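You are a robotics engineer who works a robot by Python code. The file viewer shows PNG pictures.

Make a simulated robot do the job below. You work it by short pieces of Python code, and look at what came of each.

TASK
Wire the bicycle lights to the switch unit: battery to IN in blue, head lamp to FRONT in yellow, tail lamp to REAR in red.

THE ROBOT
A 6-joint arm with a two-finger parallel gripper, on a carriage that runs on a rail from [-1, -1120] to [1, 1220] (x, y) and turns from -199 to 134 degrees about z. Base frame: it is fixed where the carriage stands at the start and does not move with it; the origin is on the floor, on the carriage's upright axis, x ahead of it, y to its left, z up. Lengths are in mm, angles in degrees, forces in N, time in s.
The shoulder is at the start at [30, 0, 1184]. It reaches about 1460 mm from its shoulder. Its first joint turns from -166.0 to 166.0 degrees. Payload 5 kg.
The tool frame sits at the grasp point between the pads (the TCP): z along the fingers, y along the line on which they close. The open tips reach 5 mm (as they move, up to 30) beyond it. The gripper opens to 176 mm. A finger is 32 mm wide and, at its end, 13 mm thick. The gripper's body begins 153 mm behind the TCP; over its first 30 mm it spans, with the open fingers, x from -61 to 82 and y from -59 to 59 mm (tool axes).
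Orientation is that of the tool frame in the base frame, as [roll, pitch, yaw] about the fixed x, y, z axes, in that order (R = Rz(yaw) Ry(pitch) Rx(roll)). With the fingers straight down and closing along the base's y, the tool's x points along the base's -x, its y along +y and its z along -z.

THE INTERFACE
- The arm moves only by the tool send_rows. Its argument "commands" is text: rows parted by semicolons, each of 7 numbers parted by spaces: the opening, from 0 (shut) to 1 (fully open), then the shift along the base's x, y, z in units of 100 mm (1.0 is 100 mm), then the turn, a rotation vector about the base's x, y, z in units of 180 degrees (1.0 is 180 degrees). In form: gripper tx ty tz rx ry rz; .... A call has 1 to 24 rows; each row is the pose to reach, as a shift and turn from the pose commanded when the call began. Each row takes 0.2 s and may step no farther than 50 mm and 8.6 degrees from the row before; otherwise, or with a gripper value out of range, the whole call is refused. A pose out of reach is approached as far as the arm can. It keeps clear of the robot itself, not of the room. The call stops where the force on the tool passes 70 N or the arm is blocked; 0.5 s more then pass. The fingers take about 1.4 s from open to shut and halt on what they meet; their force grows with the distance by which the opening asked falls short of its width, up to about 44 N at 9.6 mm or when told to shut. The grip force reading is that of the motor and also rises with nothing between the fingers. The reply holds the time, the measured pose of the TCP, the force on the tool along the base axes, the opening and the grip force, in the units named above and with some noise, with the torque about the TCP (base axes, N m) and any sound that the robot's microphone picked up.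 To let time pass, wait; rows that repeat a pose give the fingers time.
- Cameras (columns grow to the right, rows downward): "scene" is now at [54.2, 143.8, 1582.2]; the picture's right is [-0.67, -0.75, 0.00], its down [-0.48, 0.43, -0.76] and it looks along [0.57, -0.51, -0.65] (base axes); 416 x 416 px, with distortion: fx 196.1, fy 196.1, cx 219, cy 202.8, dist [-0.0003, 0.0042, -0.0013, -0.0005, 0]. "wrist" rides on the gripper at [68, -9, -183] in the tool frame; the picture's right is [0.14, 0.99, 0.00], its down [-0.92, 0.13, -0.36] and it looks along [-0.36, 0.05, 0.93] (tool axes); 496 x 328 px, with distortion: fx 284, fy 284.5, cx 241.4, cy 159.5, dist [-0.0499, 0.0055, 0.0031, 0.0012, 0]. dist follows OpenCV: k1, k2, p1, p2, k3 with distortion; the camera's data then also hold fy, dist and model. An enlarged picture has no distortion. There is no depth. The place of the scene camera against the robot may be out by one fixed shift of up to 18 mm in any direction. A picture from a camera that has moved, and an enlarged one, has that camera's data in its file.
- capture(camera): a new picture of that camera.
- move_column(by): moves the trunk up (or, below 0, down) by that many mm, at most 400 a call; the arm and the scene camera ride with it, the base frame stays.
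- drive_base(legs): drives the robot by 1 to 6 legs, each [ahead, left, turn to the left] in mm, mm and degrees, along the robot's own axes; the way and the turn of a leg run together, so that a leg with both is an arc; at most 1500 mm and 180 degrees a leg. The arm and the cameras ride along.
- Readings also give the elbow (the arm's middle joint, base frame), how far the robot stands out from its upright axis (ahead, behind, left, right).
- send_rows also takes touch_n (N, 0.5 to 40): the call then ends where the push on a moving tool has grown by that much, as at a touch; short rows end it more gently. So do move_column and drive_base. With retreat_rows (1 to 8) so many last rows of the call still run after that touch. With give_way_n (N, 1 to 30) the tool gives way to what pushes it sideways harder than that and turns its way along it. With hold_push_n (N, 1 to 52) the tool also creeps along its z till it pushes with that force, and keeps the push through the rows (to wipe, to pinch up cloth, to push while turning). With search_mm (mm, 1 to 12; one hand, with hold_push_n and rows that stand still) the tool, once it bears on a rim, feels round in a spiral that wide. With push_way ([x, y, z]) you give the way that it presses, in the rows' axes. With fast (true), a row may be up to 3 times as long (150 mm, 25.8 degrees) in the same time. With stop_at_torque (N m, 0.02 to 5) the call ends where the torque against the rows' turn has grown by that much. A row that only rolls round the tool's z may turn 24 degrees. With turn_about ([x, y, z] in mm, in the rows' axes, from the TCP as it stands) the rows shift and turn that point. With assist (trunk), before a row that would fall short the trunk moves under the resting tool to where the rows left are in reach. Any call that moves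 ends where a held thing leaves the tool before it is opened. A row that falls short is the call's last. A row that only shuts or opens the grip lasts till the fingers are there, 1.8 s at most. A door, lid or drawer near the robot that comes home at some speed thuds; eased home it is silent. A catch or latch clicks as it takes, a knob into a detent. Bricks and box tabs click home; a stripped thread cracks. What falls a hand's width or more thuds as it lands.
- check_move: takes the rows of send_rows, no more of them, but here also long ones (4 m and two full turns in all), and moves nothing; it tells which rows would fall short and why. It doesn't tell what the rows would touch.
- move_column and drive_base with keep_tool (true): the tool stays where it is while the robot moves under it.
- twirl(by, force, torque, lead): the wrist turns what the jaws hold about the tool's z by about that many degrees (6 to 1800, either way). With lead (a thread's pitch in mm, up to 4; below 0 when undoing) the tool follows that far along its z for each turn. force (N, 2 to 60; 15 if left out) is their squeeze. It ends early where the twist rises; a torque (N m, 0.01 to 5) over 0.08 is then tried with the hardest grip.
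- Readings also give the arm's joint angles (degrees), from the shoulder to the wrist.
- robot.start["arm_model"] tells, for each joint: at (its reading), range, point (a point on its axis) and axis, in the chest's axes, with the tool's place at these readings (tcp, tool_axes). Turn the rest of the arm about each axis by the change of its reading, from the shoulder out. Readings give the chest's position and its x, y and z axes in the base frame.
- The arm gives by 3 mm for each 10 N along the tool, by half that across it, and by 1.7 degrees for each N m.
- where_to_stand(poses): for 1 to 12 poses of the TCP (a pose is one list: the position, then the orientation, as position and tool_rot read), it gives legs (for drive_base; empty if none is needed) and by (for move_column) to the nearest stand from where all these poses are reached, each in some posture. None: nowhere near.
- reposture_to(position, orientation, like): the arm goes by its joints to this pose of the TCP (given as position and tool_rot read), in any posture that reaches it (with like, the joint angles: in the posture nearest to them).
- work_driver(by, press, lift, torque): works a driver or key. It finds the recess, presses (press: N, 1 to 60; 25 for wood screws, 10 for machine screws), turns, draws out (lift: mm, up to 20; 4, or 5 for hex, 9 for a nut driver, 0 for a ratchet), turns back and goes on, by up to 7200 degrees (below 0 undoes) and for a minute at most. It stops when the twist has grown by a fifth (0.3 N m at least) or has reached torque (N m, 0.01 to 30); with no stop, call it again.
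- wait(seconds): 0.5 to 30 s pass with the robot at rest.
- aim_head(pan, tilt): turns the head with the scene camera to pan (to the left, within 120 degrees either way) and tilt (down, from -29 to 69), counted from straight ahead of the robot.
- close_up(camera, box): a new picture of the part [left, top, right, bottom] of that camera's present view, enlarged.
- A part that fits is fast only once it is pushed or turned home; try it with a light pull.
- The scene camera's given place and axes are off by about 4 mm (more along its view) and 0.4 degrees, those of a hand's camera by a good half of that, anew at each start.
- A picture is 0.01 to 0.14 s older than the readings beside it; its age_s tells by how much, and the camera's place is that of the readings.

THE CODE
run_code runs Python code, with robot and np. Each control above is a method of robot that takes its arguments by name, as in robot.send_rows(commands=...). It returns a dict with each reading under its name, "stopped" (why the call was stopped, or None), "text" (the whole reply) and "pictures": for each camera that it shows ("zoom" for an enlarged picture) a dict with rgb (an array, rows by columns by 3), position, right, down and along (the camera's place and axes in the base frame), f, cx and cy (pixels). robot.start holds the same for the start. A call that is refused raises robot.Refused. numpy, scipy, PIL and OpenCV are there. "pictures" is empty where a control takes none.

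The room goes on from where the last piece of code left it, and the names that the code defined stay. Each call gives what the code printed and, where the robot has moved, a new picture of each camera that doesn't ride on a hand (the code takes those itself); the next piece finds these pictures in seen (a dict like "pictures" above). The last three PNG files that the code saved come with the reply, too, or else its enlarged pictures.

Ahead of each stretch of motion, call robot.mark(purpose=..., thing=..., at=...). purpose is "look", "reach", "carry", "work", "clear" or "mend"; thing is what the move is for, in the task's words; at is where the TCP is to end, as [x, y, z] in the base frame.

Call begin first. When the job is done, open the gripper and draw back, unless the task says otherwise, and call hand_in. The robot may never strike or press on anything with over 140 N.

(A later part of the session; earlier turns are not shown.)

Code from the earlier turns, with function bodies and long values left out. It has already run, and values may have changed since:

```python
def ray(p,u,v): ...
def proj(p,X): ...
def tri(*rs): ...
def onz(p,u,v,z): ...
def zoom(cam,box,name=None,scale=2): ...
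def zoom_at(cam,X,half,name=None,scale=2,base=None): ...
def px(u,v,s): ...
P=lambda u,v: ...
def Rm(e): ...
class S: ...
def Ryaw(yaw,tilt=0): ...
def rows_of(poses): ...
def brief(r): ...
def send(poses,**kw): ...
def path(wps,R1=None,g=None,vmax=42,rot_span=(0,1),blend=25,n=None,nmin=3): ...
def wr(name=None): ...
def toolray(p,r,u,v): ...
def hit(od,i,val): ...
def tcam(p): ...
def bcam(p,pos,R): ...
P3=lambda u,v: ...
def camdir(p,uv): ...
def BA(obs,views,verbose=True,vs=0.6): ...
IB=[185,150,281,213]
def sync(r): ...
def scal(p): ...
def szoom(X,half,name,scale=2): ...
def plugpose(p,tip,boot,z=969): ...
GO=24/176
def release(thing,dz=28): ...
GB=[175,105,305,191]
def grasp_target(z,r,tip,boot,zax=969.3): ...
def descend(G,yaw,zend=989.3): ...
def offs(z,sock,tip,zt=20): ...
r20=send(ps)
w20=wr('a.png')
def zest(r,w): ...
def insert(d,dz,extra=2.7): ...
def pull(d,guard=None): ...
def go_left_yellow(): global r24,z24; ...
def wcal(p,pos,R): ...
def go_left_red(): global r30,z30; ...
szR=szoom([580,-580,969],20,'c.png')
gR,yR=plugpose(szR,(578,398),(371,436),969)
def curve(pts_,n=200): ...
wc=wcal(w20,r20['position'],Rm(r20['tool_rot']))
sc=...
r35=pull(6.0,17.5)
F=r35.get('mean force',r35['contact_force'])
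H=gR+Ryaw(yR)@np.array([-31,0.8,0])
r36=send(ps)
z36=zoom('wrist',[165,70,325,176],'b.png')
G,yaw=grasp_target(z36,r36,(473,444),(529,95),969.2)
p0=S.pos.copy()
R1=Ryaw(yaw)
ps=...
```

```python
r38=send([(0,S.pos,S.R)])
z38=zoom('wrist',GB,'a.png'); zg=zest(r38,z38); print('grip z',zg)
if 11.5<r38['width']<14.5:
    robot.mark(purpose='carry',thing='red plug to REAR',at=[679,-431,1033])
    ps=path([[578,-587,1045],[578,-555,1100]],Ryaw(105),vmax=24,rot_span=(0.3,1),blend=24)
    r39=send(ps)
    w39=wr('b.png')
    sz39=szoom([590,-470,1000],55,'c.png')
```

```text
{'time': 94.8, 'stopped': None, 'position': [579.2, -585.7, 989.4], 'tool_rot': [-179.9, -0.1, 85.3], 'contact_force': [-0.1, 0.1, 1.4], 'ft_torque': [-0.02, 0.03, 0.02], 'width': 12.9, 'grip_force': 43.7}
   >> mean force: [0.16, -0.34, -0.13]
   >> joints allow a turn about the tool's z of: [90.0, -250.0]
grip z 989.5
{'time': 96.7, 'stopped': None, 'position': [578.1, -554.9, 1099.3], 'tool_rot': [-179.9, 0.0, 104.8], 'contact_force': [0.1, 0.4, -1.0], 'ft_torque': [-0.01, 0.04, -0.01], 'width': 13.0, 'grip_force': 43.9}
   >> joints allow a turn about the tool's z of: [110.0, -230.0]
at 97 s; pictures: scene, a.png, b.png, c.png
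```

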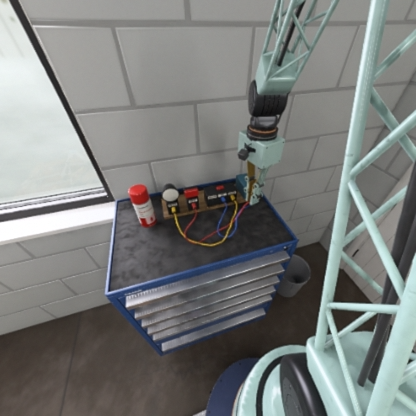

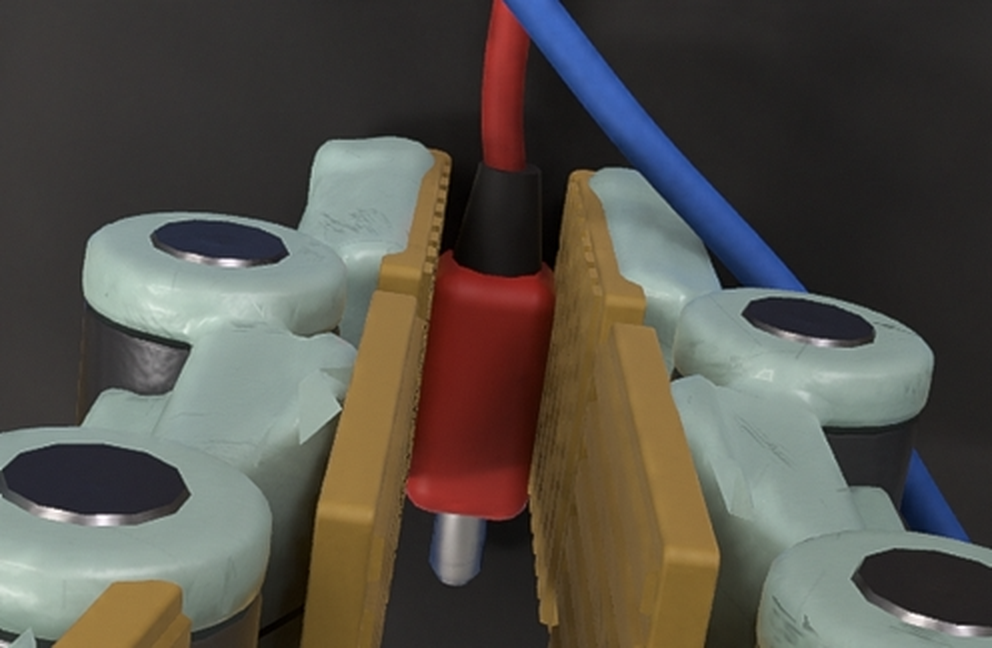

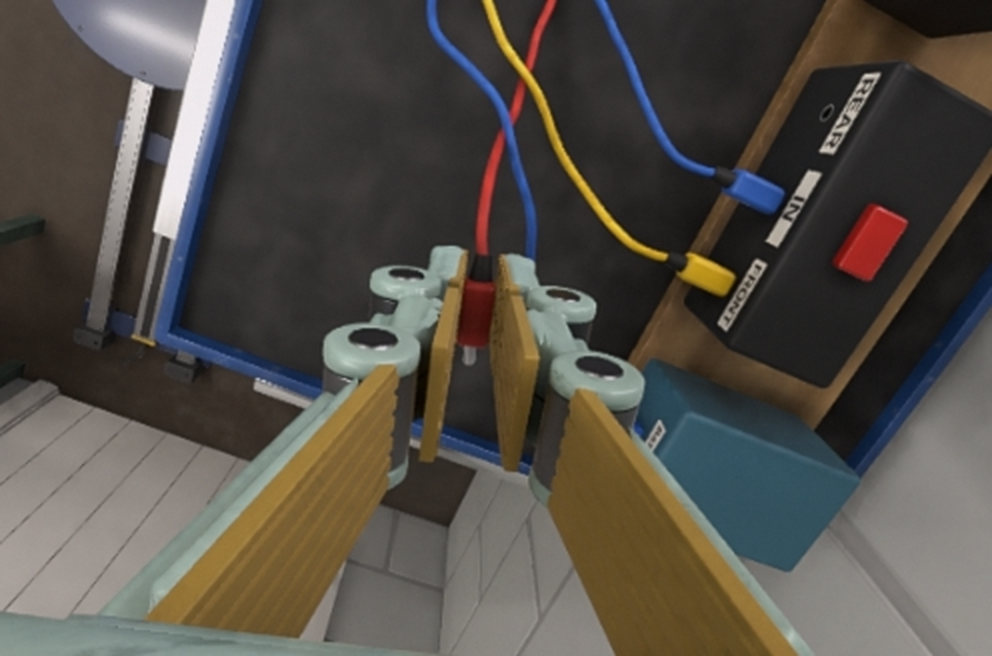

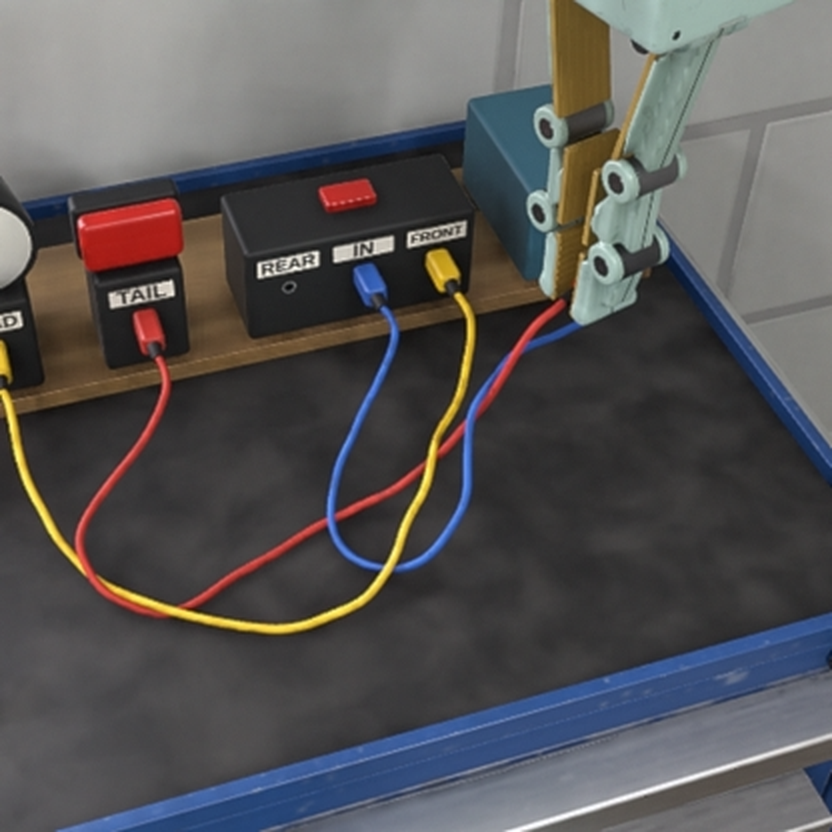

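```python
ps=path([[598,-460,1098],[640,-430,1075],[647,-430.4,1034],[657,-430.4,1033.0]],Ryaw(179.6),vmax=26,rot_span=(0.0,0.75),blend=20)
print(len(ps))
r40=send(ps)
w40=wr('a.png')
z40=zoom('wrist',IB,'b.png'); print(zest(r40,z40))
sz40=szoom([590,-450,1000],55,'c.png')
```

```text
15
{'time': 100.2, 'stopped': None, 'position': [655.6, -429.1, 1032.0], 'tool_rot': [179.9, 0.0, 179.6], 'contact_force': [-0.1, -0.2, -0.5], 'ft_torque': [-0.01, -0.02, 0.0], 'width': 13.0, 'grip_force': 43.6}
   >> joints allow a turn about the tool's z of: [170.0, -170.0]
1031.7
at 100 s; pictures: scene, a.png, b.png, c.png
```

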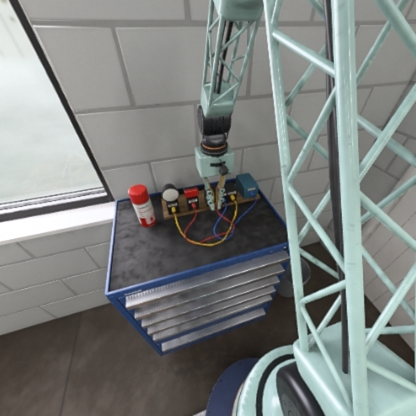

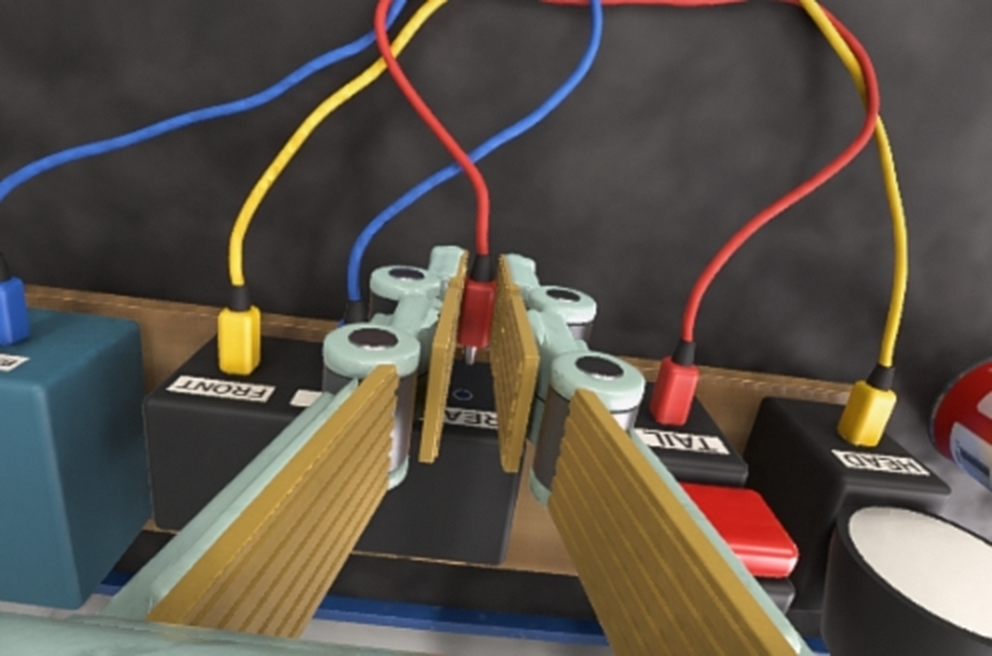

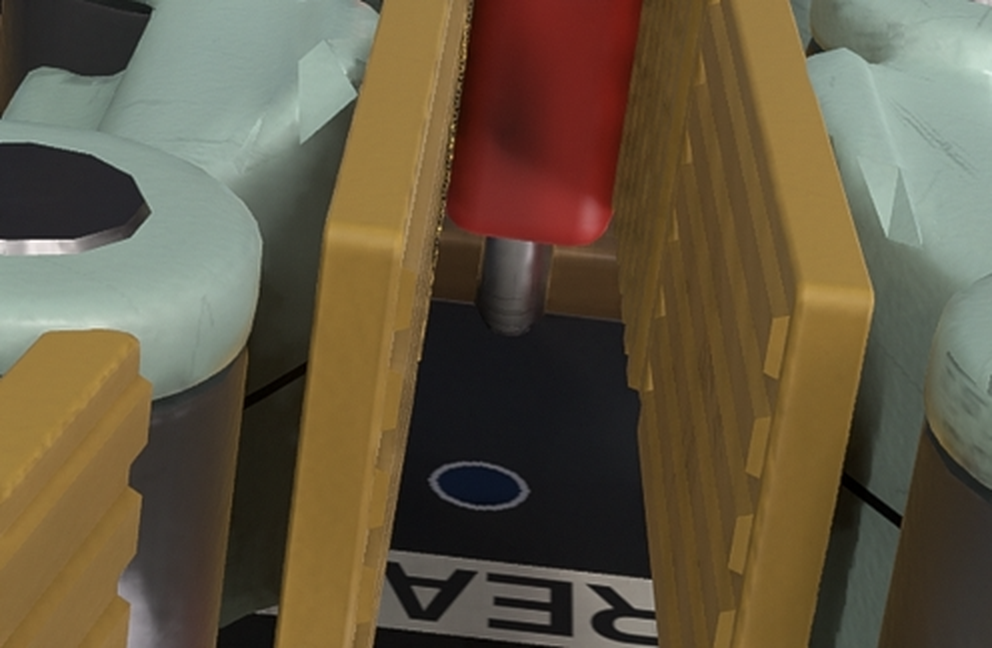

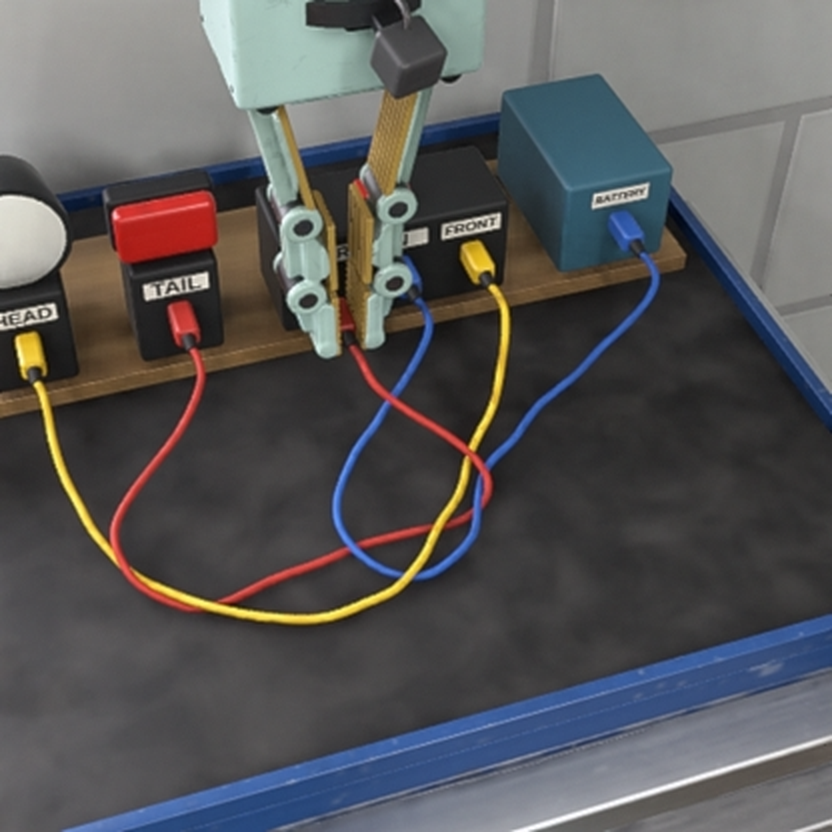

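```python
d=offs(z40,(479,486),(508,330))
robot.mark(purpose='work',thing='red plug into REAR',at=[680,-431,1033])
d[1]+=0.3
r41=insert(d,0.4,extra=4.7); print(S.pos)
z41=zoom('wrist',IB,'b.png')
```

```text
socket [-43.52  -0.84  20.  ] tip [-29.71  -0.32  20.  ] diff [-13.81  -0.52   0.  ]
{'time': 102.8, 'stopped': None, 'position': [679.6, -430.7, 1032.5], 'tool_rot': [-180.0, -0.4, 179.6], 'contact_force': [-14.5, 1.0, 2.7], 'ft_torque': [0.05, 0.25, 0.12], 'width': 13.0, 'grip_force': 43.7}
   >> joints allow a turn about the tool's z of: [170.0, -170.0]
   >> heard: snap
[ 685.01 -430.77 1033.4 ]
at 103 s; pictures: scene, b.png
```

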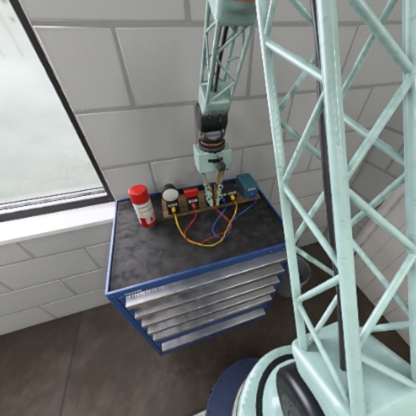

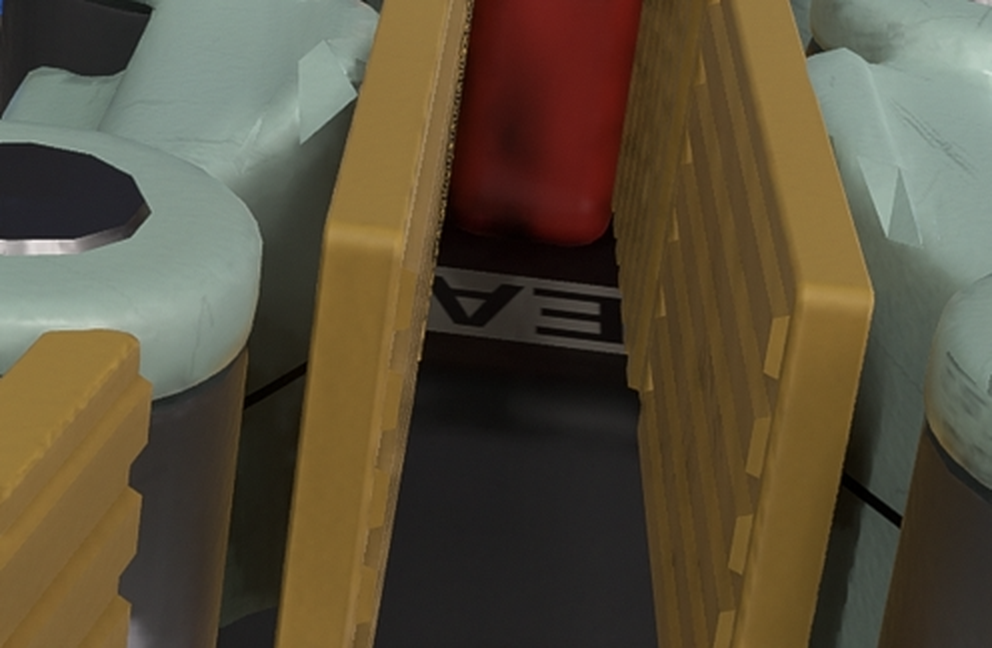

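```python
r42=pull(6.4,20.5)
F=r42.get('mean force',r42['contact_force'])
ok=F[0]>1.0 and r42['position'][0]>678.3
print(ok)
def finish():
    p0=S.pos.copy()
    robot.mark(purpose='clear',thing='red plug in REAR',at=[615,-431,1240])
    ps=[(GO,p0,S.R)]+[(g,p0+[dx,0,dz],S.R) for g,dx,dz in [(GO,-0.5,7),(GO,-2,20),(GO,-6,40),(GO,-14,66),(0.3,-24,98),(0.4,-35,131),(0.5,-46,161),(0.5,-55,185),(0.5,-61,200),(0.5,-63,207)]]
    r=send(ps)
    szoom([680,-520,1005],33,'a.png'); szoom([680,-320,1015],33,'b.png'); szoom([600,-390,1000],75,'c.png')
if ok: finish()
```

```text
{'time': 104.0, 'stopped': None, 'position': [679.3, -430.8, 1032.2], 'tool_rot': [179.9, 0.2, 179.8], 'contact_force': [2.8, 2.3, -0.1], 'ft_torque': [-0.02, -0.03, 0.11], 'width': 13.0, 'grip_force': 43.8}
   >> mean force: [3.26, 1.74, -0.11]
   >> joints allow a turn about the tool's z of: [170.0, -170.0]
True
{'time': 106.9, 'stopped': None, 'position': [615.5, -429.7, 1240.7], 'tool_rot': [179.9, 0.4, 179.7], 'contact_force': [0.4, 0.5, 0.4], 'ft_torque': [-0.06, -0.02, -0.01], 'width': 88.3, 'grip_force': 0.1}
   >> joints allow a turn about the tool's z of: [170.0, -170.0]
at 107 s; pictures: scene, a.png, b.png, c.png
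```

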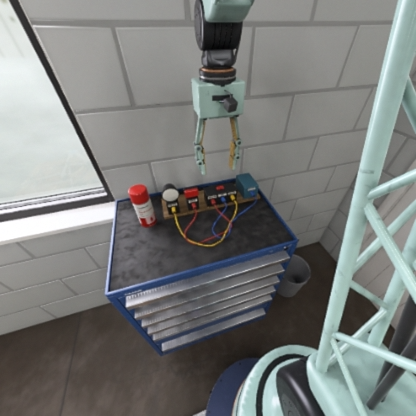

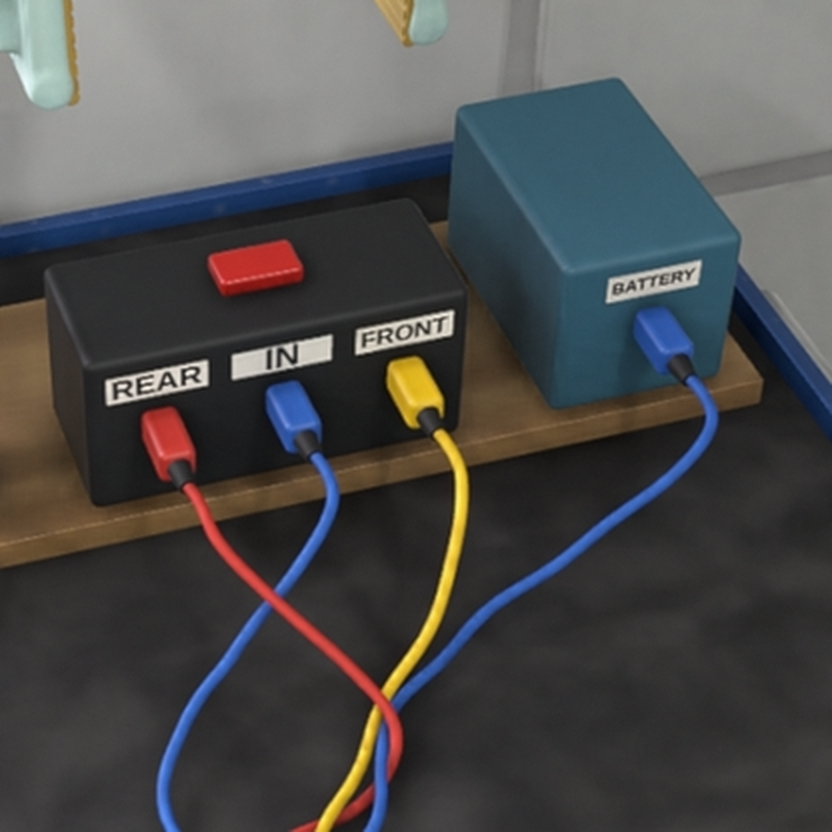

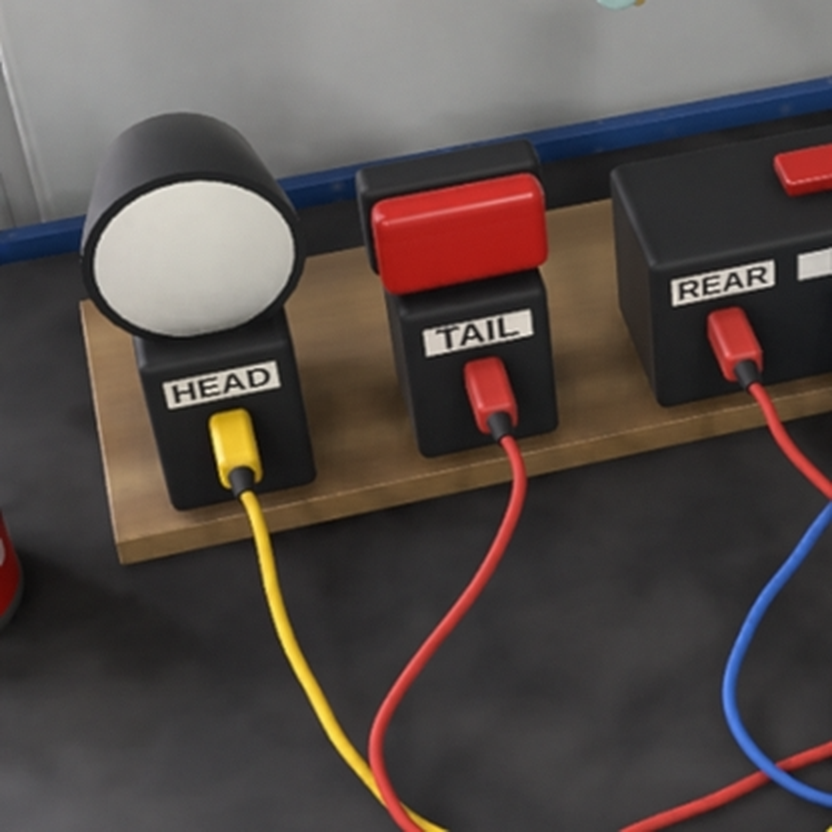

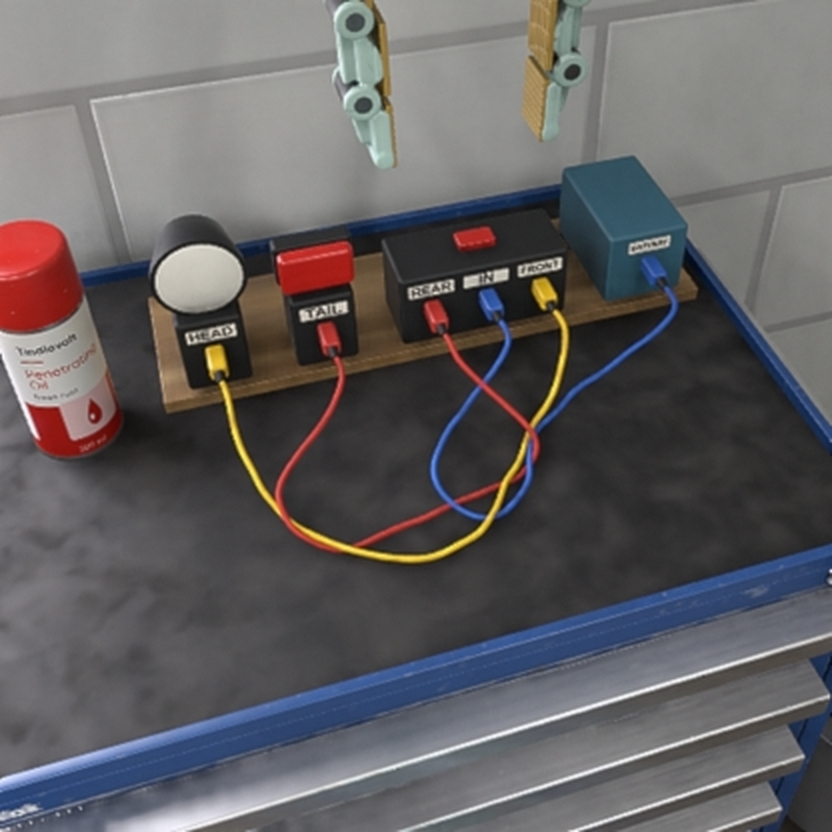

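Request:
hand_in()

```text
Handed in.
```

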